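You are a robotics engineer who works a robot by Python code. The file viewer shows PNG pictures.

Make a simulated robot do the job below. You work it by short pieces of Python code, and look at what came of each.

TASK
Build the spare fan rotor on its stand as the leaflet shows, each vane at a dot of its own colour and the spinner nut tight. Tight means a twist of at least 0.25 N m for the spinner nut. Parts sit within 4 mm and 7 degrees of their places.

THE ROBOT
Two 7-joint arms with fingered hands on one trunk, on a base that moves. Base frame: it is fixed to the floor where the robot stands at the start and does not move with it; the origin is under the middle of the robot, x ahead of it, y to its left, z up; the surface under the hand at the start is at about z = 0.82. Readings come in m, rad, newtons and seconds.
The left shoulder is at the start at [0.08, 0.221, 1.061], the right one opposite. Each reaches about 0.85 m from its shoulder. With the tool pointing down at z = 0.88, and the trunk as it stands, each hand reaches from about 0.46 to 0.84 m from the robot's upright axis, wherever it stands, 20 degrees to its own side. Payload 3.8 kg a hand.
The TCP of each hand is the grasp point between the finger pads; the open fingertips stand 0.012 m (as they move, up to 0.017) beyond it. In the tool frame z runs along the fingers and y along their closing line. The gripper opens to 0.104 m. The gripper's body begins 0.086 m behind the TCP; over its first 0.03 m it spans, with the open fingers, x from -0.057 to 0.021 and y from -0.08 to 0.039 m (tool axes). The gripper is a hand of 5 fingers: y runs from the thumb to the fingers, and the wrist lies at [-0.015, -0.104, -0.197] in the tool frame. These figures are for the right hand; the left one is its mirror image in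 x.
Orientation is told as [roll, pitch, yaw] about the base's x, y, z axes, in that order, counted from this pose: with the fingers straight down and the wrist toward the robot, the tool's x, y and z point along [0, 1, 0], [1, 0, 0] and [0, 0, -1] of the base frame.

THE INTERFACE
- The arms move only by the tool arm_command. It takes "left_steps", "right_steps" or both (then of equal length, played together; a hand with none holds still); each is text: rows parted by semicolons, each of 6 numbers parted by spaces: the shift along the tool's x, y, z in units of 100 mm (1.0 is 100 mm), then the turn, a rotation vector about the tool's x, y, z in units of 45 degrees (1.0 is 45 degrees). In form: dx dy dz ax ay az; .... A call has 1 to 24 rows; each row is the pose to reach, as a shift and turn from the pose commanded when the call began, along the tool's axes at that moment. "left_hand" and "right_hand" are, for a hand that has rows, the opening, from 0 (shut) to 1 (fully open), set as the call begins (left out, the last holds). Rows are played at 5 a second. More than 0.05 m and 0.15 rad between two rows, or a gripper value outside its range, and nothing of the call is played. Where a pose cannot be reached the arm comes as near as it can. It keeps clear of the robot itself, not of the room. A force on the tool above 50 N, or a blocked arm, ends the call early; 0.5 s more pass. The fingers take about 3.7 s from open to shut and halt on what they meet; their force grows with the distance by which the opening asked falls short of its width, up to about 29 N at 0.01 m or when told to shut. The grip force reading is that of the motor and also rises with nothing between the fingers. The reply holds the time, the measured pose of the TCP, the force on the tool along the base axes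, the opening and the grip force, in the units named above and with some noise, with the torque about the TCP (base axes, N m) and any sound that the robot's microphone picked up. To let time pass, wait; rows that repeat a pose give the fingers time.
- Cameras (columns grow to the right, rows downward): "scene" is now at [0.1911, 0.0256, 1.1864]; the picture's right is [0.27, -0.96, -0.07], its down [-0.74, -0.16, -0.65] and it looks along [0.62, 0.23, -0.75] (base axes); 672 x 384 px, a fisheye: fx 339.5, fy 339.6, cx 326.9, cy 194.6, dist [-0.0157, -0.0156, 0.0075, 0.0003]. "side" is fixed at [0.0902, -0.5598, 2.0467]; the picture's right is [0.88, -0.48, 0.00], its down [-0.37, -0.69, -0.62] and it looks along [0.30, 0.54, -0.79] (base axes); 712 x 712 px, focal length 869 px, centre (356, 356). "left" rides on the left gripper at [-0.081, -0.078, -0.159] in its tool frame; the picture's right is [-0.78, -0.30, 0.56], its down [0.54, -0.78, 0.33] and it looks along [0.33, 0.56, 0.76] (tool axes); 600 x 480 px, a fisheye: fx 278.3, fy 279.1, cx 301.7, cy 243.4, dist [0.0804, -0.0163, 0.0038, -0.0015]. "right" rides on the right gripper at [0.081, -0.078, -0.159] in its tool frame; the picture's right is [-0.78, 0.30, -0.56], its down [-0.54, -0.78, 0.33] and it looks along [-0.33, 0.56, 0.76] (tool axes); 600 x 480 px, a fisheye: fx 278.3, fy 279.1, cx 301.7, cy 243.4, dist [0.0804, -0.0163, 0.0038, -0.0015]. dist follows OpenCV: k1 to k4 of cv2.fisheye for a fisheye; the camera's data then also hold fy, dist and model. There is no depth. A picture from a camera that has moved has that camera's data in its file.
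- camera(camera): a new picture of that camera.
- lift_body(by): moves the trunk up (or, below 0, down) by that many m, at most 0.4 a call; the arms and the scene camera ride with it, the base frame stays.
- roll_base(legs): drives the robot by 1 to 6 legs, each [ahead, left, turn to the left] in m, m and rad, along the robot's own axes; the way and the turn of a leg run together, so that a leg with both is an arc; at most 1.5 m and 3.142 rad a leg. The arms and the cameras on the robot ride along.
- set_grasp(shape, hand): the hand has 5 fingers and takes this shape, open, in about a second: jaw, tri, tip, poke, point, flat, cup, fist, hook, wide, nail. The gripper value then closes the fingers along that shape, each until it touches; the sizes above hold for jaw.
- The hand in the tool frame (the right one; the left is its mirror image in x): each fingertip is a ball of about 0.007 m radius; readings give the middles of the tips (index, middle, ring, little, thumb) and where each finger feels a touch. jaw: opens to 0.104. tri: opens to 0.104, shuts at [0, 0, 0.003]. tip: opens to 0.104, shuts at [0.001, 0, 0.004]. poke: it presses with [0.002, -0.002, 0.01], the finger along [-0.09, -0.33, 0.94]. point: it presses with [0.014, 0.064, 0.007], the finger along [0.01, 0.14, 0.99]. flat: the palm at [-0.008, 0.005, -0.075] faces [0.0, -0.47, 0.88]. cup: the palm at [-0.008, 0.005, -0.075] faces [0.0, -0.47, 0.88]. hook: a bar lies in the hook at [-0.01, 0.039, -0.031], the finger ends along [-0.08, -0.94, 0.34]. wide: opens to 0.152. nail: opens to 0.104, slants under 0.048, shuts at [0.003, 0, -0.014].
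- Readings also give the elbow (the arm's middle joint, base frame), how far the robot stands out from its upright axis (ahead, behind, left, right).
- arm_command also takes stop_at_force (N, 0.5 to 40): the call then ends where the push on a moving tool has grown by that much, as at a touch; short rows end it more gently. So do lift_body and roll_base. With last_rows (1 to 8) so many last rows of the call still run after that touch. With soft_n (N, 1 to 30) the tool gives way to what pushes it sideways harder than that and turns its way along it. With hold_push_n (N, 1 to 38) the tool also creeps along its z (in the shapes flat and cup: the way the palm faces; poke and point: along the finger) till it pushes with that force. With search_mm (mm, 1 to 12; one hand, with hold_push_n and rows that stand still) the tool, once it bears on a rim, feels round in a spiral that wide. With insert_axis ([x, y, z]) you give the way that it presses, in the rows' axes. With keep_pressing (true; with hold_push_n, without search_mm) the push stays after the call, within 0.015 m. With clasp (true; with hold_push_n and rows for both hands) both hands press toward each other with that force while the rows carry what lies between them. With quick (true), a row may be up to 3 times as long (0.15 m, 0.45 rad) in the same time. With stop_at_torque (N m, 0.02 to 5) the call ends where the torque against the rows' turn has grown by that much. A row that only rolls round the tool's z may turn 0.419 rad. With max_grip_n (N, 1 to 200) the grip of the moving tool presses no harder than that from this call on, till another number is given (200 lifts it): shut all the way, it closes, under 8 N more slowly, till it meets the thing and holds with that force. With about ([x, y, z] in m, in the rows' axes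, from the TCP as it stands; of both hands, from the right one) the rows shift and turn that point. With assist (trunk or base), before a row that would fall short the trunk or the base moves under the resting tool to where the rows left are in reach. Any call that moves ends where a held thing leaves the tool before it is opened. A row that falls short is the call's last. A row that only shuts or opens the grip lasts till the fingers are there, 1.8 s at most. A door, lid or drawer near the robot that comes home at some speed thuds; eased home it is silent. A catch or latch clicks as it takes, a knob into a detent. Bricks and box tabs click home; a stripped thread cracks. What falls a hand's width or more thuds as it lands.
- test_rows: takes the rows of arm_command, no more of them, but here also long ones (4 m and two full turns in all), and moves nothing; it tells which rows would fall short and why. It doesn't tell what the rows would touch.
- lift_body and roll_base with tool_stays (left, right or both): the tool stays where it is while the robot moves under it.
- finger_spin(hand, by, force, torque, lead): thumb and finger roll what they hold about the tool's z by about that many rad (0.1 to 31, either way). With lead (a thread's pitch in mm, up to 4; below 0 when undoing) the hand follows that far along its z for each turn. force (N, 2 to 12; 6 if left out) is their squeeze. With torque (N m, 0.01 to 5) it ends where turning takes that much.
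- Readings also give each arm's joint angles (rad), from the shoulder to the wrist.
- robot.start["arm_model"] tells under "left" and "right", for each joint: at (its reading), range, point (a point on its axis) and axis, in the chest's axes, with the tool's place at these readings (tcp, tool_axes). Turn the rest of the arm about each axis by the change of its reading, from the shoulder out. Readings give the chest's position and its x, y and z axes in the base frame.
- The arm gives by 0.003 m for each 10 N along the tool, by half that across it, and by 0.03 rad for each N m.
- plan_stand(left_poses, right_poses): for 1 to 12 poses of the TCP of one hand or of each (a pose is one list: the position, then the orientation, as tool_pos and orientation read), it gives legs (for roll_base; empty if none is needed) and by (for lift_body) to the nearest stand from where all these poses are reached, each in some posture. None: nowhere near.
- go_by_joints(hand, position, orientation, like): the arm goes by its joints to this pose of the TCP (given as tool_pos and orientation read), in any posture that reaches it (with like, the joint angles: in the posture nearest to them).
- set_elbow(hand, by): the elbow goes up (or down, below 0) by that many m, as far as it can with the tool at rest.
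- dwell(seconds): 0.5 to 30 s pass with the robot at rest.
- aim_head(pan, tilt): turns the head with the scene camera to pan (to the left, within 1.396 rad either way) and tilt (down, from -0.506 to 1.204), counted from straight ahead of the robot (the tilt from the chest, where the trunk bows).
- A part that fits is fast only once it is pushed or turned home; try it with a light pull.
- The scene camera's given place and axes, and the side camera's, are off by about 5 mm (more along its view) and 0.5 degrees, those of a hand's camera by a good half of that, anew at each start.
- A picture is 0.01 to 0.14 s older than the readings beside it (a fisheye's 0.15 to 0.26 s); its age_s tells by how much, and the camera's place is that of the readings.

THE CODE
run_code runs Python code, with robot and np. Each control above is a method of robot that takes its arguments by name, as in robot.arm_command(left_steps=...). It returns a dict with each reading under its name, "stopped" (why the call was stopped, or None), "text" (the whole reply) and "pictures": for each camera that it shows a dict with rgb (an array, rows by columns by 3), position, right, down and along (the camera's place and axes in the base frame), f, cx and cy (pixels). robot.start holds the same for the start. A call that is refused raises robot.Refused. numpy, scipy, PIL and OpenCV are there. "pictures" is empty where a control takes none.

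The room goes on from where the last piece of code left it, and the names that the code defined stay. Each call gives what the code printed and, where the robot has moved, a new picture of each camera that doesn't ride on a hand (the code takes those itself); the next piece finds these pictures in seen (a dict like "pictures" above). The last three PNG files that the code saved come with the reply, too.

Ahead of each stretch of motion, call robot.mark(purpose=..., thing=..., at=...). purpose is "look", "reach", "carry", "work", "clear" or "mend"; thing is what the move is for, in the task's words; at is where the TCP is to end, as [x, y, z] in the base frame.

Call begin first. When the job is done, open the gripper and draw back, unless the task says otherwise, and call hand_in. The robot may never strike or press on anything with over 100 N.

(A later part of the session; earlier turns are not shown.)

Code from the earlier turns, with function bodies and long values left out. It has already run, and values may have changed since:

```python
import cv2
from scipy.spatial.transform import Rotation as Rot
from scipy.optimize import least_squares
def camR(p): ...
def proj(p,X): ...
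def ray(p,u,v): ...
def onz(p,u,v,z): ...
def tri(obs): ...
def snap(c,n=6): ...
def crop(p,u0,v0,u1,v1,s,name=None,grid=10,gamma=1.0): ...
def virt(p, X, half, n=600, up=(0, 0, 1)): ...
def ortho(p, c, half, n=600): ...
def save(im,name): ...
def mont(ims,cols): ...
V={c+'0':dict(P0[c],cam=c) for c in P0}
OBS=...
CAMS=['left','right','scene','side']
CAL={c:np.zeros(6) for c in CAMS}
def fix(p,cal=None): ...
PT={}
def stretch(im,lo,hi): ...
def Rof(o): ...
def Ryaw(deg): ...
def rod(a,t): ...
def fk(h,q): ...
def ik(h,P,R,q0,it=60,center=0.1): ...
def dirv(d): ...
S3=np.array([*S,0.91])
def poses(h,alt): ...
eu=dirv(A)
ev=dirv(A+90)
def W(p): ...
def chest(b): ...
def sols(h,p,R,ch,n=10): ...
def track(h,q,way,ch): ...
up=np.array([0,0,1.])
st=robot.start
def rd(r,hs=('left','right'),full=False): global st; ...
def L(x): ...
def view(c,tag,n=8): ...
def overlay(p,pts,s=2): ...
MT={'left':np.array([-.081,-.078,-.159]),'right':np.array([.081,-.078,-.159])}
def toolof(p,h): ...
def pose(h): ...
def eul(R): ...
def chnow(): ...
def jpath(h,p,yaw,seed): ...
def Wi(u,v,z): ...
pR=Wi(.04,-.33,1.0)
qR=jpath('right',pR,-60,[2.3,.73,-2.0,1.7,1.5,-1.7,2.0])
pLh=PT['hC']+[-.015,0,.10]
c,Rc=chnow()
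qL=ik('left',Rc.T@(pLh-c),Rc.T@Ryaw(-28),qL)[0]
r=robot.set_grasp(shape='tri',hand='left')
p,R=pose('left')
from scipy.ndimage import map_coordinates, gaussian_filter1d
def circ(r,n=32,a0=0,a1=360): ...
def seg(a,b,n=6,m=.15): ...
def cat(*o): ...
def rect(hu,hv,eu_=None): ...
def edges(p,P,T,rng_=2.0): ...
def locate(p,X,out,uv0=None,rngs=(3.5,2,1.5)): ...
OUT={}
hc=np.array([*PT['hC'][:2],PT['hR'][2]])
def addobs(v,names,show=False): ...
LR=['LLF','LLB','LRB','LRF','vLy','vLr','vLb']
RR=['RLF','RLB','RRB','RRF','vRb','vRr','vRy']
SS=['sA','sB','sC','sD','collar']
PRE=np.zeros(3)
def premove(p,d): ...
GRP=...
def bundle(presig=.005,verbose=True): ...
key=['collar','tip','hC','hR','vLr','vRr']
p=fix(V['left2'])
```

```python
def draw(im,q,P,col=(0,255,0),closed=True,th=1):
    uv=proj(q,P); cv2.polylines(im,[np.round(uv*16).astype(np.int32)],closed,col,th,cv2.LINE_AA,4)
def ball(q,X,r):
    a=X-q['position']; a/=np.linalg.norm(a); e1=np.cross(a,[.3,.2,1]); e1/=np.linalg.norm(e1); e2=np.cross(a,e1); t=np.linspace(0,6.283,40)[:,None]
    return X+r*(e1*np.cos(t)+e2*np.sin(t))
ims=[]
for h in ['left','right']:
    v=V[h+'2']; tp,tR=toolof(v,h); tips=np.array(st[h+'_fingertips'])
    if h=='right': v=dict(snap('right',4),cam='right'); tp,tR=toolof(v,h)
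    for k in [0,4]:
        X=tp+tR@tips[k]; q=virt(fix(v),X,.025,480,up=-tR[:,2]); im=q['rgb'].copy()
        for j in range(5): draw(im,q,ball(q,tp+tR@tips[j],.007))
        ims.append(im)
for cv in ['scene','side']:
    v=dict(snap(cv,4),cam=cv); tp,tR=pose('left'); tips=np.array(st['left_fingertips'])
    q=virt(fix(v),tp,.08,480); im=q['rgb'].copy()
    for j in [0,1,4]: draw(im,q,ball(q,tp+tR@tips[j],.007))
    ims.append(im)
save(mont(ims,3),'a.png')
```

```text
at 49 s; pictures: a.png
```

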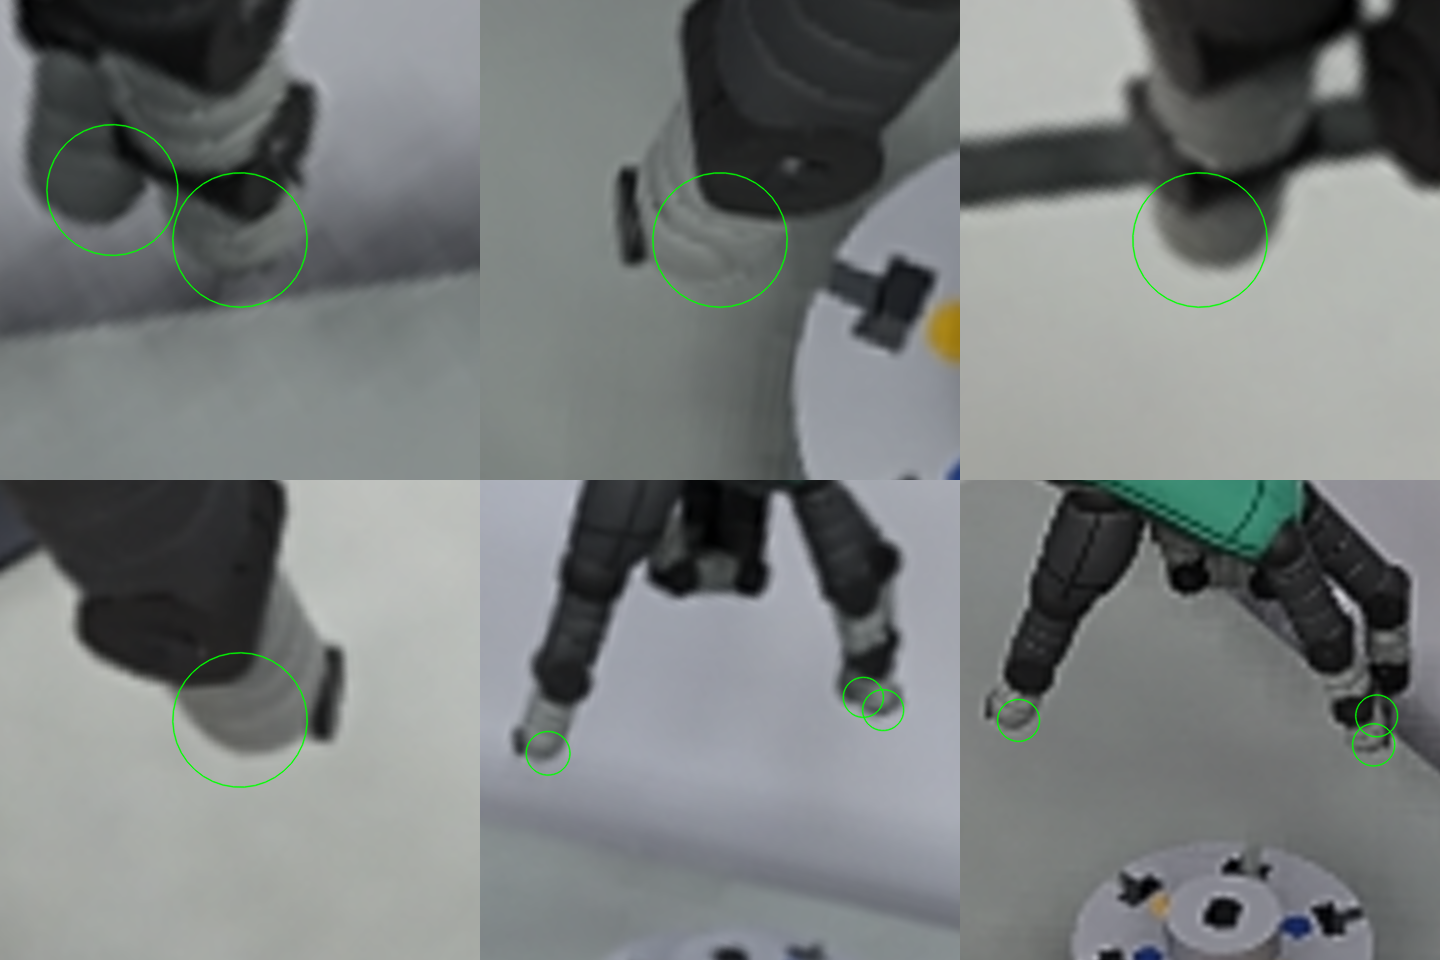

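```python
import inspect
ZREF={'hR':(0.852,.0005)}
def bundle(presig=1e-5,verbose=True):
    names=[n for n in OBS if len(OBS[n])>1]
    X0=[PT[n] if n in PT else tri([(fix(V[v]),*uv) for v,uv in OBS[n].items()])[0] for n in names]
    idx={v:[i for i,n in enumerate(names) if v in OBS[n]] for v in V}; idx={v:i for v,i in idx.items() if i}
    ob={v:np.array([OBS[names[i]][v] for i in idx[v]]) for v in idx}
    def res(x,parts=False):
        cal={c:x[6*i:6*i+6] for i,c in enumerate(CAMS)}; XX=x[27:].reshape(-1,3); X=dict(zip(names,XX)); pre=x[24:27]
        r=[];d={}
        for v in idx:
            p=fix(V[v],cal[V[v]['cam']])
            if v in('left0','right0','scene0'): p=premove(p,pre)
            e=proj(p,XX[idx[v]])-ob[v]; d[v]=e
            r+=list(e.ravel()/V[v].get('sig',.25))
        for c in CAMS:
            k=.55 if c in('left','right') else 1
            r+=list(cal[c][:3]/(.006*k))+list(cal[c][3:]/(np.array([.004,.004,.01])*k))
        for grp in GRP:
            z=np.array([X[n][2] for n in grp if n in X]); r+=list((z-z.mean())/.0003)
        m=(X['sA']+X['sC'])/2
        r+=list((X['tip']-m)[:2]/.0005)+list((X['collar']-m)[:2]/.0005)+list(pre/presig)+[(X[n][2]-z)/sg for n,(z,sg) in ZREF.items()]
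        return (cal,X,d,pre) if parts else np.array(r)
    s=least_squares(res,np.r_[np.concatenate([CAL[c] for c in CAMS]),0,0,0,np.ravel(X0)],loss='soft_l1',f_scale=2,x_scale=.001)
    cal,X,d,pre=res(s.x,True); CAL.update(cal); PT.update(X); PRE[:]=pre
    sd=np.sqrt(np.diag(np.linalg.inv(s.jac.T@s.jac)))
    print('cost',round(s.cost,1),'pre',pre,{v:float(np.sqrt((e**2).mean()).round(2)) for v,e in d.items()})
    for i,c in enumerate(CAMS): print(c,cal[c],'+-',sd[6*i:6*i+6])
    for i,n in enumerate(names):
        if verbose is True or n in (verbose or []): print(n,X[n],sd[27+3*i:30+3*i])
    return s
for n in ['hR','hY','hB','hB2','hY2','hR2']: OUT[n]=circ(.0055)
addobs('left2',['hR','hY','hB','hY2']); addobs('left1',['hR','hY','hB','hY2']); addobs('right1',['hR','hY','hB','hY2'])
bundle(1e-5,key)
def Rz(d): return Rot.from_euler('z',d,degrees=True).as_matrix()
def tf(o,R=np.eye(3),t=(0,0,0)): return o[0]@R.T+np.array(t),o[1]@R.T
def slot(r0=.035,r1=.0435,hw=.0085,nw=.0034):
    return cat(seg([r0,-hw,0],[r0,hw,0],8),seg([r0,hw,0],[r1,hw,0],4,.25),seg([r0,-hw,0],[r1,-hw,0],4,.25),seg([r1,hw,0],[r1,nw,0],2,.35),seg([r1,-hw,0],[r1,-nw,0],2,.35),seg([r1,nw,0],[.052,nw,0],4,.25),seg([r1,-nw,0],[.052,-nw,0],4,.25))
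HUB=cat(*[tf(cat(slot(),tf(circ(.0055,16),t=[.0275,0,0.0003])),Rz(60*k)) for k in range(6)],circ(.0525,48,3,363))
BORE=tf(cat(seg([-.005,.0064,0],[.005,.0064,0]),seg([-.005,-.0064,0],[.005,-.0064,0]),circ(.0084,6,-30,42),circ(.0084,6,150,222),circ(.02,24)),t=[0,0,.013])
def handmask(p,uv):
    return np.ones(len(uv),bool)
def fitpose(ps,model,t,R,free=(0,1,2,3,4,5),rngs=(3,2,1.2,1.2),sel=None):
    t=np.array(t,float); free=list(free)
    for rg in rngs:
        P,T=tf(model,R,t); E=[edges(p,P,T,rg) for p in ps]
        def f(x):
            d=np.zeros(6); d[free]=x; Q=tf(model,Rot.from_rotvec(d[3:]).as_matrix()@R,t+d[:3])[0]
            return np.concatenate([((proj(p,Q)-e[0])*e[1]).sum(1)*np.minimum(e[2]/20,1)*e[3]*(1 if sel is None else sel(p,P)) for p,e in zip(ps,E)])
        s=least_squares(f,np.zeros(len(free)),loss='cauchy',f_scale=.3*rg,x_scale=.001); d=np.zeros(6); d[free]=s.x
        t=t+d[:3]; R=Rot.from_rotvec(d[3:]).as_matrix()@R
    return t,R,float(np.median(np.abs(s.fun[s.fun!=0])))
def show(p,X,half,models,n=700,up_=(0,0,1)):
    q=virt(p,X,half,n,up_); im=q['rgb'].copy()
    for m,col in zip(models,[(0,255,0),(255,0,255),(0,255,255),(255,128,0)]):
        for u,v in proj(q,m[0]): cv2.circle(im,(int(u*8),int(v*8)),9,col,-1,cv2.LINE_AA,3)
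    return im
def ang(R): return Rot.from_matrix(R).as_euler('xyz',degrees=True).round(2)
p=fix(V['left2']); ht,hR_,e=fitpose([p],HUB,[*PT['hC'][:2],PT['hR'][2]],Rz(51.5),free=(0,1,5)); print(ht,ang(hR_),e)
t_,R_,e=fitpose([fix(V[v]) for v in ['left2','left1','right1','side1']],HUB,ht,hR_); print(t_,ang(R_),e)
save(show(p,ht,.065,[tf(HUB,hR_,ht),tf(BORE,hR_,ht)],900),'a.png')
def rowtxt(p0,R0_,pl):
    return '; '.join(' '.join(f'{x:.5f}' for x in np.r_[R0_.T@(p-p0)*10,Rot.from_matrix(R0_.T@R).as_rotvec()/(np.pi/4)]) for p,R in pl)
def path(p0,Rs,pts,Re,n=None,vl=.04,va=.14,blend=.04,turn=(0,1),ease=.25):
    # polyline with rounded corners; the turn runs over the fraction 'turn' of the way
    Pn=[np.array(p0,float)]+[np.array(p,float) for p in pts]; D=[Pn[0]]
    for a,b,c in zip(Pn[:-2],Pn[1:-1],Pn[2:]):
        la=np.linalg.norm(b-a); lc=np.linalg.norm(c-b); A_=b+(a-b)/la*min(blend,la/2); C_=b+(c-b)/lc*min(blend,lc/2)
        D+=[(1-t)**2*A_+2*t*(1-t)*b+t*t*C_ for t in np.linspace(0,1,20)]
    D=np.array(D+[Pn[-1]]); sl=np.r_[0,np.cumsum(np.linalg.norm(np.diff(D,axis=0),axis=1)+1e-9)]
    f=np.linspace(0,1,400); D=np.c_[[np.interp(f*sl[-1],sl,D[:,i]) for i in range(3)]].T
    rv=Rot.from_matrix(Re@Rs.T).as_rotvec(); g=np.clip((f-turn[0])/(turn[1]-turn[0]),0,1)
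    cost=np.r_[0,np.cumsum(np.maximum(sl[-1]/399/vl,np.diff(g)*np.linalg.norm(rv)/va)+1e-9)]
    if n is None: n=int(min(24,max(2,np.ceil(cost[-1]/(1-ease)))))
    ease=float(np.clip(1-cost[-1]/n,1e-3,ease))
    tt=np.linspace(0,1,2001); pr=np.cumsum(np.minimum(1,np.minimum(tt,1-tt)/ease)); pr/=pr[-1]
    fs=np.interp(np.interp(np.arange(1,n+1)/n,tt,pr)*cost[-1],cost,f)
    return [(np.array([np.interp(x,f,D[:,i]) for i in range(3)]),Rot.from_rotvec(rv*np.interp(x,f,g)).as_matrix()@Rs) for x in fs]
def go(h,pts,Re=None,grip=None,test=False,hold=0,cmd={},tail=[],**kw):
    p0,Rs=pose(h); Re=Rs if Re is None else Re
    pl=path(p0,Rs,pts,Re,**kw); pl+=[pl[-1]]*hold+[(pl[-1][0]+d,Re) for d in tail]; a={h+'_steps':rowtxt(p0,Rs,pl)}
    if test: print(len(pl),'rows',robot.test_rows(**a)['text']); return
    if grip is not None: a[h+'_hand']=float(grip)
    r=rd(robot.arm_command(**a,**cmd),[h]); p,R=pose(h); print('  pose',p,eul(R).round(2),'err',((p-pl[-1][0])*1000).round(1)); return r
def testway(h,pl):
    p0,Rs=pose(h); print(robot.test_rows(**{h+'_steps':rowtxt(p0,Rs,[(p,Ryaw(y)) for p,y in pl])})['text'])
S3[:2]=PT['collar'][:2]
way=[(ht+.011*up,-38.5),(ht+.15*up,-38.5),(S3+.1*up,10.9),(S3+.01*up,10.9),(S3+.08*up,10.9)]
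for c_,d in zip('ryb',[-90,-30,-150]):
    way+=[(PT['vL'+c_]+.06*up,100.9),(PT['vL'+c_]-.008*up,100.9),(S3+.063*dirv(190.9+d)+.05*up,100.9+d),(S3+.063*dirv(190.9+d),100.9+d)]
testway('left',way)
```

```text
left2 hR:[ 0.1 -0. ] e0.15 w1.0 hY:[0.2 0.4] e0.37 w0.8 hB:[0.1 0. ] e0.16 w1.0 hY2:[ 0.  -0.1] e0.16 w0.8
left1 hR:[-0.2 -0.8] e0.50 w1.0 hY:[ 0.3 -0.9] e0.27 w1.0 hB:[-1.   0.3] e0.47 w1.0 hY2:[-0.2  0.9] e0.64 w1.0
right1 hR:[-0.1 -0.3] e0.51 w1.0 hY:[ 0.7 -0.8] e0.59 w1.0 hB:[-0.9  0.3] e0.57 w1.0 hY2:[-0.4  0.4] e0.54 w1.0
cost 114.4 pre [ 0. -0. -0.] {'left0': 0.24, 'right0': 0.17, 'scene0': 0.24, 'side0': 0.17, 'left1': 0.26, 'right1': 0.2, 'scene1': 0.18, 'side1': 0.11, 'right2': 0.2, 'left2': 0.37, 'side3': 0.08}
left [ 0.0048 -0.0022  0.0023 -0.0006  0.002  -0.0012] +- [0.0009 0.0008 0.0007 0.0007 0.0007 0.0006]
right [-0.0047  0.0019 -0.0053  0.0008  0.0042 -0.0099] +- [0.0013 0.0011 0.0008 0.0007 0.0007 0.0006]
scene [-0.0071 -0.0024  0.0037 -0.0032  0.0013  0.0044] +- [0.0015 0.0007 0.0005 0.0005 0.0009 0.0006]
side [ 0.0054 -0.0041 -0.001  -0.0036  0.0052 -0.0054] +- [0.0014 0.0014 0.0009 0.0021 0.0023 0.0016]
hR [0.6291 0.5554 0.8524] [0.0005 0.0005 0.0005]
hC [0.6465 0.5777 0.8655] [0.0011 0.0015 0.0014]
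tip [0.4205 0.2627 0.9509] [0.0004 0.0005 0.0008]
collar [0.4202 0.2628 0.8924] [0.0003 0.0004 0.0007]
vRr [ 0.6074 -0.0376  0.8754] [0.0004 0.0004 0.0007]
vLr [0.4824 0.6122 0.8755] [0.0005 0.0005 0.0007]
[0.6462 0.577  0.8524] [ 0.    0.   51.67] 0.17485430530603543
[0.6463 0.5769 0.8522] [ 0.05 -0.03 51.64] 0.1753423138537309
every row is in reach
left fingertips at the last pose, as now bent (base frame): [[0.498, 0.256, 0.907], [0.511, 0.266, 0.906], [0.48, 0.328, 0.965], [0.488, 0.335, 0.972], [0.427, 0.351, 0.908]]
at 52 s; pictures: scene, side, a.png
```

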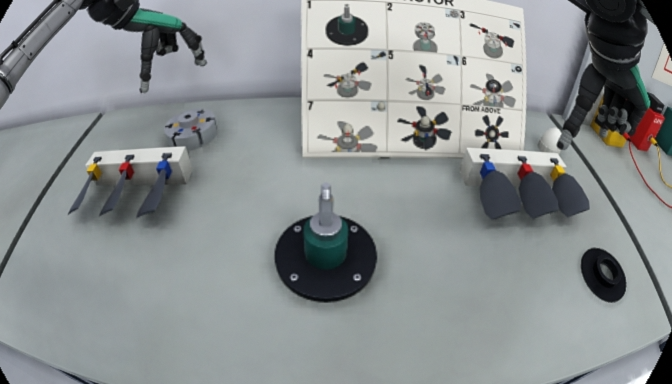

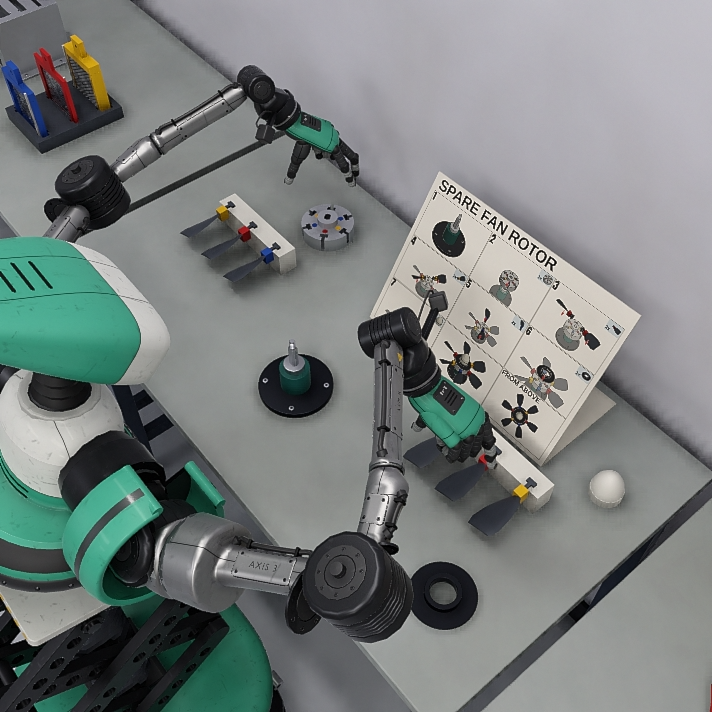

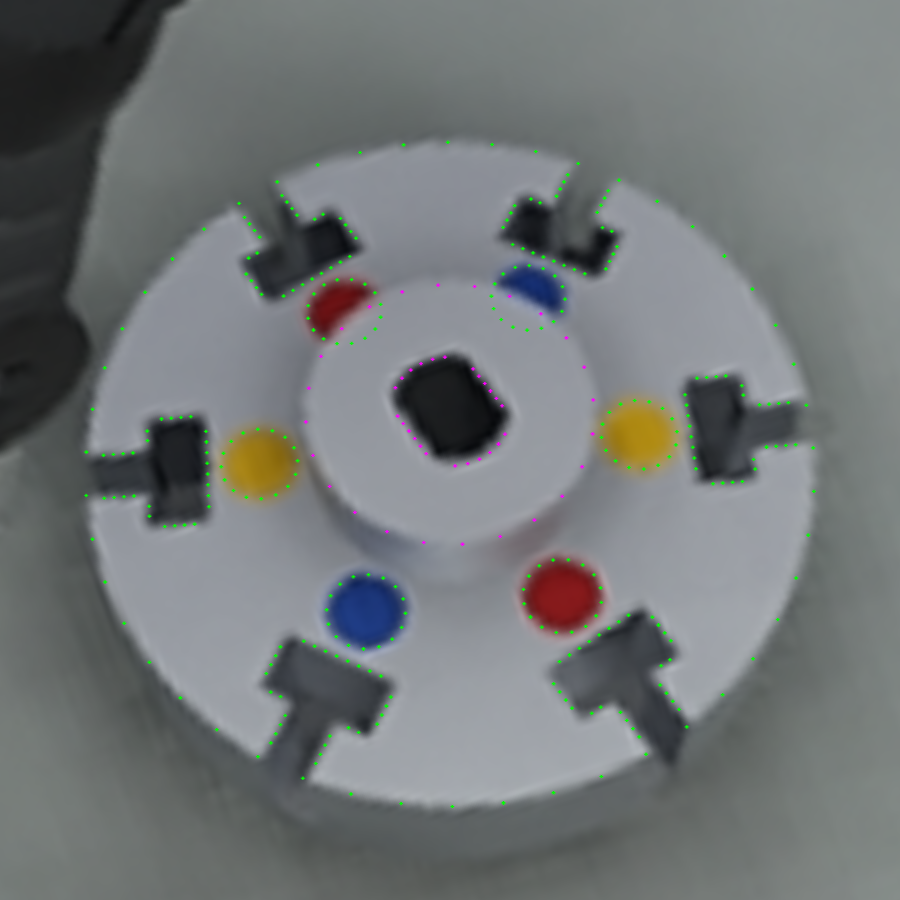

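```python
Rg=Ryaw(-38.35); gp=ht-.001*Rg[:,0]
robot.mark(purpose='reach',thing='hub',at=L(gp+.012*up))
go('left',[gp+.055*up,gp+.022*up],Rg,grip=.53,n=10,turn=(0,.8))
print(st['left_fingertips'])
p=view('left','3',4); t_,R_,e=fitpose([p],HUB,ht,hR_,free=(0,1,2,5)); print(t_,ang(R_),e)
save(show(p,ht,.07,[tf(HUB,R_,t_),tf(BORE,R_,t_)],900),'a.png')
```

```text
t 55.3 stopped: None
   left joints allow a turn about the tool's z of : [0.0, -2.269]
left [0.6447 0.5761 0.8748] [  0.   -0.1 -38.5] F [-0.2, -0.2, -0.7] T [0.02, -0.01, -0.01] open 0.0544 0.2 q [ 1.7   0.56 -1.16  0.66  1.7  -1.25 -0.84]
  pose [0.6459 0.577  0.875 ] [ -0.02  -0.11 -38.46] err [0.3 0.8 0.6]
[[-0.0091, 0.0345, 0.0038], [0.0083, 0.0341, 0.0037], [0.0247, -0.0069, -0.0555], [0.0364, -0.009, -0.0624], [-0.0004, -0.035, 0.0026]]
[0.6483 0.5773 0.8524] [ 0.    0.   51.46] 0.1602066781251653
at 58 s; pictures: scene, side, a.png
```

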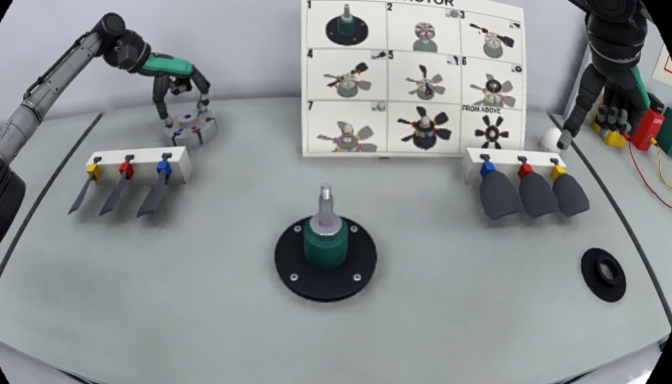

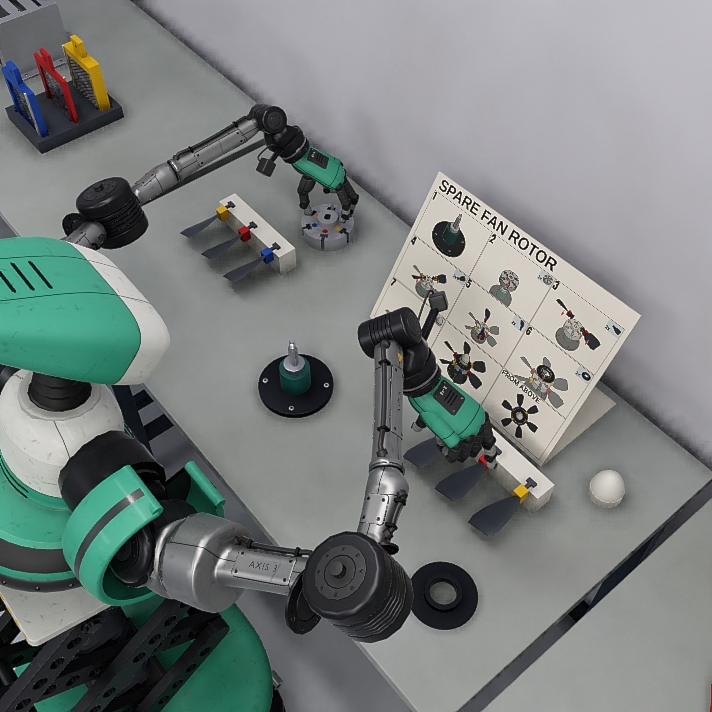

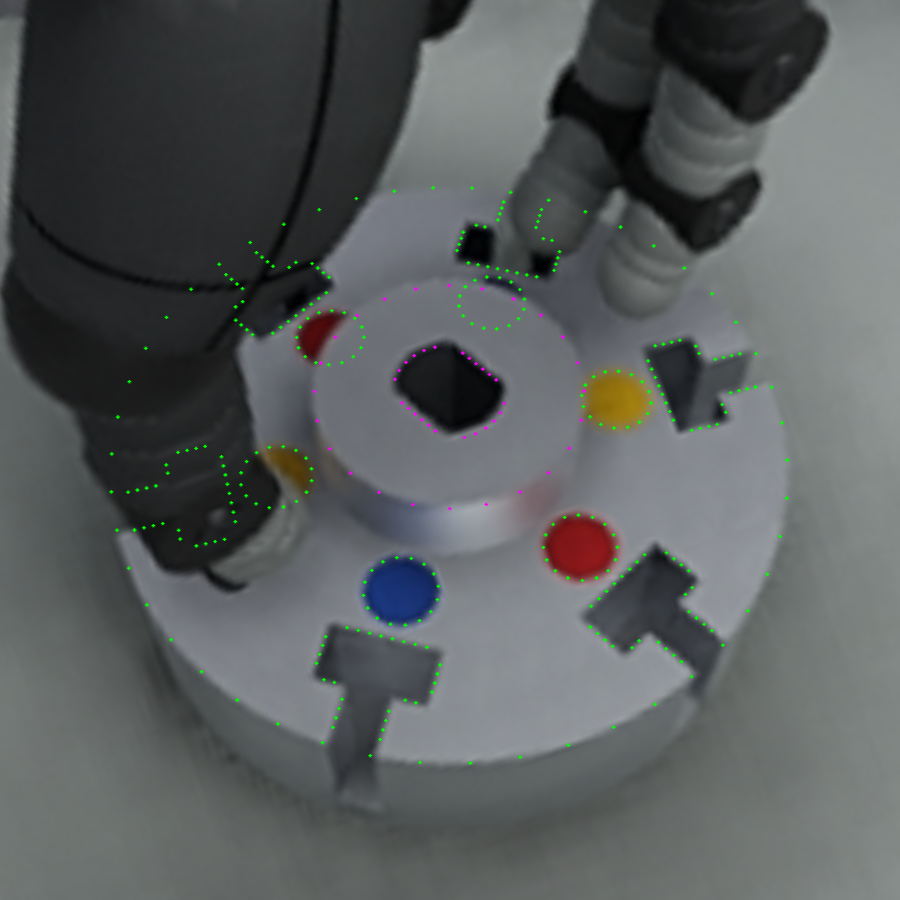

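```python
for i in range(4):
    a,Ra=pose('left'); b,Rb=pose('right'); c=robot.camera(camera='scene')['pictures']['scene']; print(a,eul(Ra),b,eul(Rb),c['position'],c['along'])
for v in V: 
    if V[v]['cam'] in MT: print(v,toolof(V[v],V[v]['cam'])[0],eul(toolof(V[v],V[v]['cam'])[1]))
    elif V[v]['cam']=='scene': print(v,V[v]['position'],V[v]['along'])
print(seen['scene']['position'],st['chest position'],st['pictures'].keys())
print(st['text'])
```

```text
[0.6461 0.577  0.8745] [ -0.0123  -0.1128 -38.4644] [ 0.5256 -0.0552  0.9993] [  0.0098  -0.0615 -60.0476] [0.1765 0.2128 1.1899] [ 0.6867  0.1307 -0.7151]
[0.6461 0.577  0.8745] [ -0.0158  -0.1129 -38.4623] [ 0.5256 -0.0552  0.9992] [  0.0087  -0.0634 -60.0476] [0.1765 0.2128 1.1899] [ 0.6867  0.1307 -0.7151]
[0.6461 0.577  0.8745] [ -0.0146  -0.1119 -38.4644] [ 0.5256 -0.0552  0.9993] [  0.0087  -0.0634 -60.0476] [0.1765 0.2128 1.1899] [ 0.6867  0.1307 -0.7151]
[0.6461 0.577  0.8745] [ -0.0158  -0.1129 -38.4623] [ 0.5256 -0.0552  0.9992] [  0.0087  -0.0634 -60.0476] [0.1765 0.2128 1.1899] [ 0.6867  0.1307 -0.7151]
left0 [0.3254 0.4376 1.1411] [-0.0571 -0.0112 -0.0826]
right0 [0.4255 0.052  1.1286] [-0.0609  0.0134 -0.0843]
scene0 [0.1911 0.0256 1.1864] [ 0.6165  0.229  -0.7533]
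left1 [0.2174 0.6681 1.1432] [ 0.0203 -0.0201 10.8448]
right1 [0.3894 0.3073 1.1279] [ 0.0239 -0.0191 10.8049]
scene1 [0.1757 0.2128 1.1913] [ 0.6878  0.131  -0.714 ]
right2 [ 0.5255 -0.0551  0.9993] [  0.0124  -0.0681 -60.0475]
scene2 [0.1762 0.2128 1.1901] [ 0.6869  0.1308 -0.7149]
left2 [0.6352 0.5743 0.9637] [ -0.0082   0.0251 -27.7735]
left3 [0.6461 0.577  0.8745] [ -0.013   -0.1127 -38.4663]
[0.1765 0.2128 1.1899] [0.0219, 0.1835, 1.0702] dict_keys([])
t: 55.3
left_tool_pos: [0.6447, 0.5761, 0.8748]
left_orientation: [0.0, -0.002, -0.672]
left_force: [-0.2, -0.2, -0.7]
left_ft_torque: [0.02, -0.01, -0.01]
left_opening: 0.0544
left_finger_force: 0.2
left_shape: tri
left_fingertips: [[-0.0091, 0.0345, 0.0038], [0.0083, 0.0341, 0.0037], [0.0247, -0.0069, -0.0555], [0.0364, -0.009, -0.0624], [-0.0004, -0.035, 0.0026]]
left_joint angles: [1.696, 0.555, -1.157, 0.665, 1.7, -1.248, -0.843]
left_elbow: [0.2522, 0.5849, 1.0386]
right_tool_pos: [0.5266, -0.0549, 1.0004]
right_orientation: [0.001, 0.0, -1.047]
right_force: [-0.5, -0.8, 0.5]
right_ft_torque: [-0.01, -0.01, 0.01]
right_opening: 0.0976
right_finger_force: 0.1
right_shape: tip
right_fingertips: [[-0.0004, 0.058, 0.0025], [-0.0087, -0.0024, -0.0468], [-0.0255, -0.0069, -0.0558], [-0.0369, -0.0089, -0.0617], [-0.0003, -0.0603, 0.0029]]
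right_joint angles: [2.639, 1.051, -2.098, 1.991, 1.41, -1.899, 1.967]
right_elbow: [0.2696, -0.2395, 1.1713]
left joints allow a turn about the tool's z of: [0.0, -2.269]
trunk travel left (down, up): [-0.149, 0.307]
robot x, y, heading: [-0.0148, 0.1733, 0.191]
stands out: [0.789, 0.34, 0.415, 0.537]
chest position: [0.0219, 0.1835, 1.0702]
chest axes: [[0.9519, 0.1829, -0.246], [-0.1888, 0.982, -0.0001], [0.2415, 0.0465, 0.9693]]
head pan, tilt: [-0.002, 0.548]
at 66 s; pictures: none, as the robot has not moved
```

```python
gp=np.array([0.6480,0.5773,0.8524])-.001*Rg[:,0]
r=go('left',[gp+.004*up],Rg,n=10,ease=.1,tail=[gp*0+.0015*up],cmd=dict(stop_at_force=2.5,last_rows=1))
print(r['text'])
```

```text
t 71.7 stopped: None
   left joints allow a turn about the tool's z of : [0.0, -2.269]
   a touch in row 9; it went on from row 11 : 
left [0.6459 0.5772 0.8626] [  0.   -0.1 -38.5] F [0.1, 0.4, 0.4] T [0.0, -0.01, 0.01] open 0.0556 0.0 q [ 1.68  0.54 -1.15  0.64  1.7  -1.23 -0.86]
  pose [0.6463 0.5775 0.8635] [  0.12  -0.12 -38.4 ] err [-1.1  1.   5.6]
t: 71.7
left_tool_pos: [0.6459, 0.5772, 0.8626]
left_orientation: [0.0, -0.002, -0.672]
left_force: [0.1, 0.4, 0.4]
left_ft_torque: [0.0, -0.01, 0.01]
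left_opening: 0.0556
left_finger_force: 0.0
left_shape: tri
left_fingertips: [[-0.0091, 0.0345, 0.0038], [0.008, 0.035, 0.0039], [0.0247, -0.0069, -0.0555], [0.0364, -0.009, -0.0624], [0.0001, -0.036, 0.0025]]
left_joint angles: [1.679, 0.543, -1.148, 0.644, 1.695, -1.234, -0.862]
left_elbow: [0.2526, 0.5833, 1.0337]
right_tool_pos: [0.5267, -0.055, 1.0003]
right_orientation: [0.001, 0.0, -1.047]
right_force: [-1.0, -0.1, 0.6]
right_ft_torque: [0.01, -0.02, 0.03]
right_opening: 0.0976
right_finger_force: 0.1
right_shape: tip
right_fingertips: [[-0.0004, 0.058, 0.0025], [-0.0087, -0.0024, -0.0468], [-0.0255, -0.0069, -0.0558], [-0.0369, -0.0089, -0.0617], [-0.0003, -0.0603, 0.0029]]
right_joint angles: [2.639, 1.051, -2.098, 1.991, 1.41, -1.899, 1.967]
right_elbow: [0.2673, -0.2392, 1.172]
left joints allow a turn about the tool's z of: [0.0, -2.269]
a touch in row 9; it went on from row 11
trunk travel left (down, up): [-0.148, 0.308]
robot x, y, heading: [-0.0148, 0.1733, 0.191]
stands out: [0.791, 0.34, 0.411, 0.537]
chest position: [0.022, 0.1833, 1.0701]
chest axes: [[0.9518, 0.1829, -0.2461], [-0.1887, 0.982, 0.0], [0.2417, 0.0464, 0.9693]]
head pan, tilt: [-0.002, 0.548]
at 73 s; pictures: scene, side
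```

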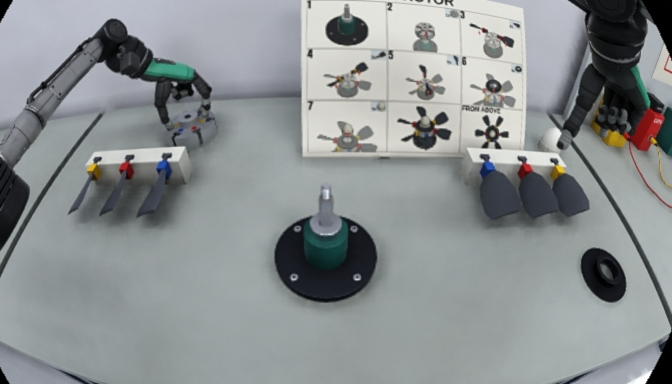

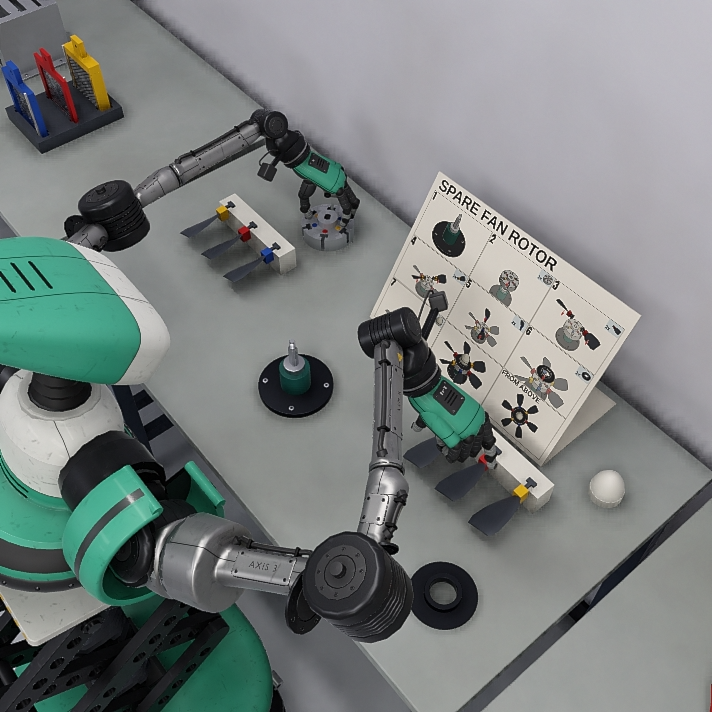

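```python
def still(n): return '; '.join(['0 0 0 0 0 0']*n)
def grip(h,g,n=1,**kw):
    r=rd(robot.arm_command(**{h+'_steps':still(n),h+'_hand':float(g)},**kw),[h]); print('  tips',r[h+'_fingertips']); return r
def intool(v,t,R):
    tp,tR=toolof(V[v],V[v]['cam']); return tR.T@(t-tp),tR.T@R
p=view('left','4',3); t_,R_,e=fitpose([p],HUB,t_,R_); print(t_,ang(R_),e,intool('left4',t_,R_)[0])
grip('left',0,2,max_grip_n=22)
p=view('left','5',3); t_,R_,e=fitpose([p],HUB,t_,R_); print(t_,ang(R_),e,intool('left5',t_,R_)[0])
save(show(p,ht,.07,[tf(HUB,R_,t_),tf(BORE,R_,t_)],900),'a.png')
```

```text
[0.647  0.5777 0.8531] [ 0.07 -0.15 51.59] 0.12342326584825929 [0.0006 0.0004 0.0104]
t 78.3 stopped: None
   left_mean force : [0.74, -0.46, 0.1]
   left_touch : [[-0.0068, 0.02, 0.0031], [0.0067, 0.0189, 0.0044], None, None, [-0.0018, -0.0187, 0.0031]]
   right_mean force : [0.12, -0.02, 0.2]
   left joints allow a turn about the tool's z of : [0.0, -2.269]
left [0.6464 0.5769 0.8626] [  0.   -0.2 -38.5] F [1.2, -0.2, -0.4] T [0.0, -0.04, -0.02] open 0.0333 15.3 q [ 1.68  0.54 -1.15  0.65  1.7  -1.23 -0.86]
  tips [[-0.0095, 0.0241, 0.0042], [0.0088, 0.0235, 0.0044], [0.0252, -0.0075, -0.0617], [0.0352, -0.0076, -0.0682], [0.0001, -0.0248, 0.003]]
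[0.6466 0.5777 0.8533] [-0.04  0.08 51.52] 0.16654186056784337 [ 0.0004 -0.0004  0.01  ]
at 80 s; pictures: scene, side, a.png
```

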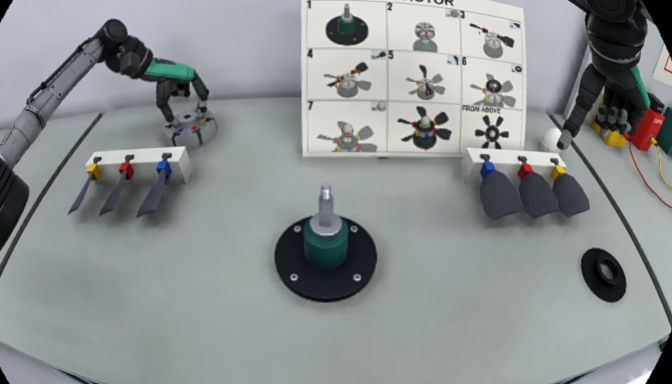

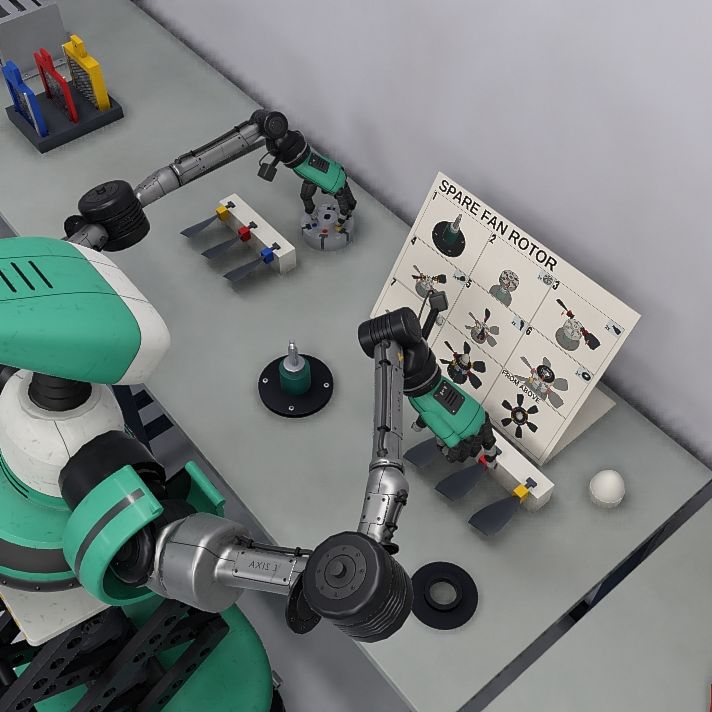

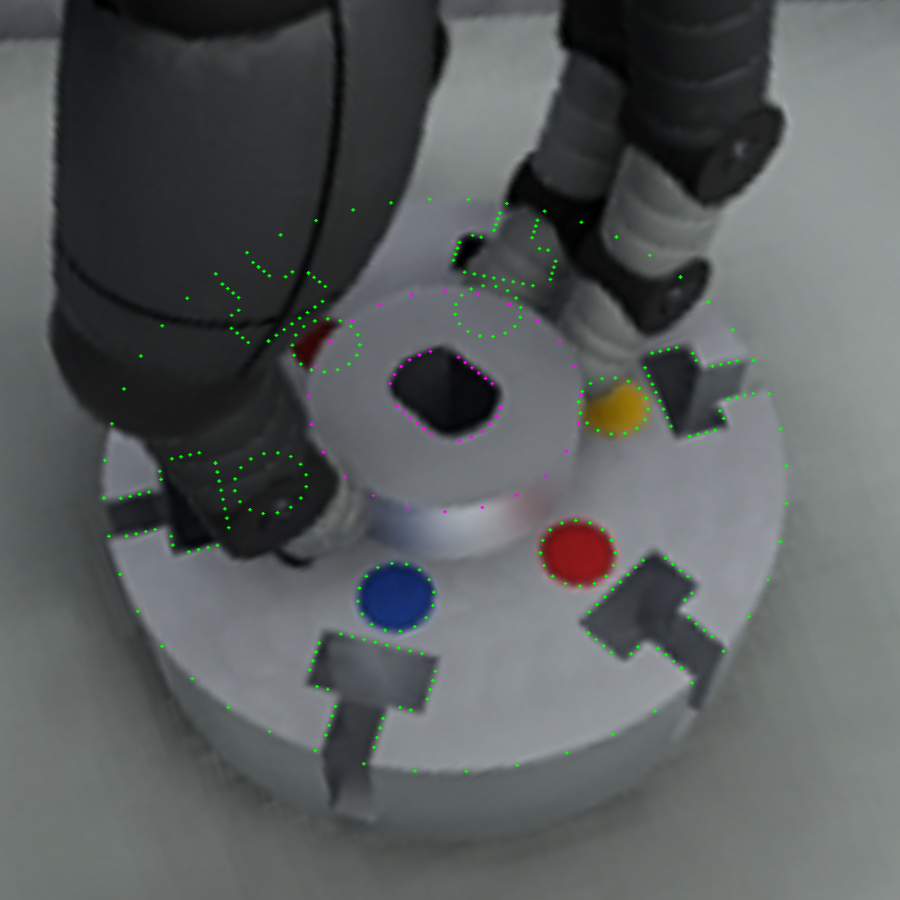

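```python
hin,hRin=intool('left5',t_,R_)
def heldfit(h,tag,model,tin,Rin,n=3,**kw):
    p=view(h,tag,n); tp,tR=toolof(V[h+tag],h); t,R,e=fitpose([p],model,tp+tR@tin,tR@Rin,**kw); a,b=intool(h+tag,t,R)
    print('held at',t,ang(R),round(e,2),'in tool',a,'turned',Rot.from_matrix(b@Rin.T).as_rotvec(degrees=True).round(2)); return t,R,a,b
top=np.array([*S3[:2],0.999])
robot.mark(purpose='carry',thing='hub',at=L([*S3[:2],0.928]))
p0,_=pose('left'); go('left',[p0+.025*up],n=4)
t_,R_,a,b=heldfit('left','6',HUB,hin,hRin,1)
if np.linalg.norm(a-hin)<.002:
    p0,_=pose('left'); go('left',[p0+.06*up,Wi(.15,.14,1.005),top],Ryaw(10.9),n=18,blend=.06,turn=(.05,.95))
    t_,R_,hin,hRin=heldfit('left','7',HUB,a,b,4)
    ps=view('scene','7',4); pd=view('side','7',4); pr=view('right','7',4)
    save(overlay(fix(V['left7']),PT),'a.png')
```

```text
t 83.6 stopped: None
   left_touch : [[-0.0081, 0.0195, 0.0038], [0.008, 0.0191, 0.0043], None, None, [0.0, -0.0188, 0.003]]
   left joints allow a turn about the tool's z of : [0.0, -2.269]
left [0.646  0.5786 0.8869] [ -0.1   0.1 -38.5] F [0.0, 0.5, -5.2] T [-0.01, -0.03, -0.03] open 0.0307 22.0 q [ 1.72  0.54 -1.14  0.64  1.68 -1.28 -0.84]
  pose [0.6465 0.5765 0.8887] [ -0.15   0.01 -38.4 ] err [ 0.  -0.6  0.4]
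held at [0.6464 0.5775 0.8782] [ 0.28  0.28 51.84] 0.14 in tool [ 0.0006 -0.0009  0.0104] turned [ 0.12  0.07 -0.34]
t 90.2 stopped: None
   left_touch : [[-0.0063, 0.0192, 0.0039], [0.0069, 0.0183, 0.004], None, None, [0.0005, -0.0201, 0.0028]]
   left joints allow a turn about the tool's z of : [4.014, -2.094]
left [0.4197 0.2614 0.9975] [ 0.   0.2 10.5] F [0.2, -1.0, -7.1] T [-0.01, 0.01, -0.03] open 0.0308 21.7 q [ 2.04  0.52 -1.33  2.11  1.26 -1.77  1.52]
  pose [0.4191 0.2644 0.9985] [ 0.09  0.19 10.59] err [-1.1  1.6 -0.5]
held at [0.4179 0.265  0.988 ] [ -0.05  -0.4  100.61] 0.17 in tool [ 0.0007 -0.0011  0.0103] turned [-0.52  0.44  0.24]
at 100 s; pictures: scene, side, a.png
```

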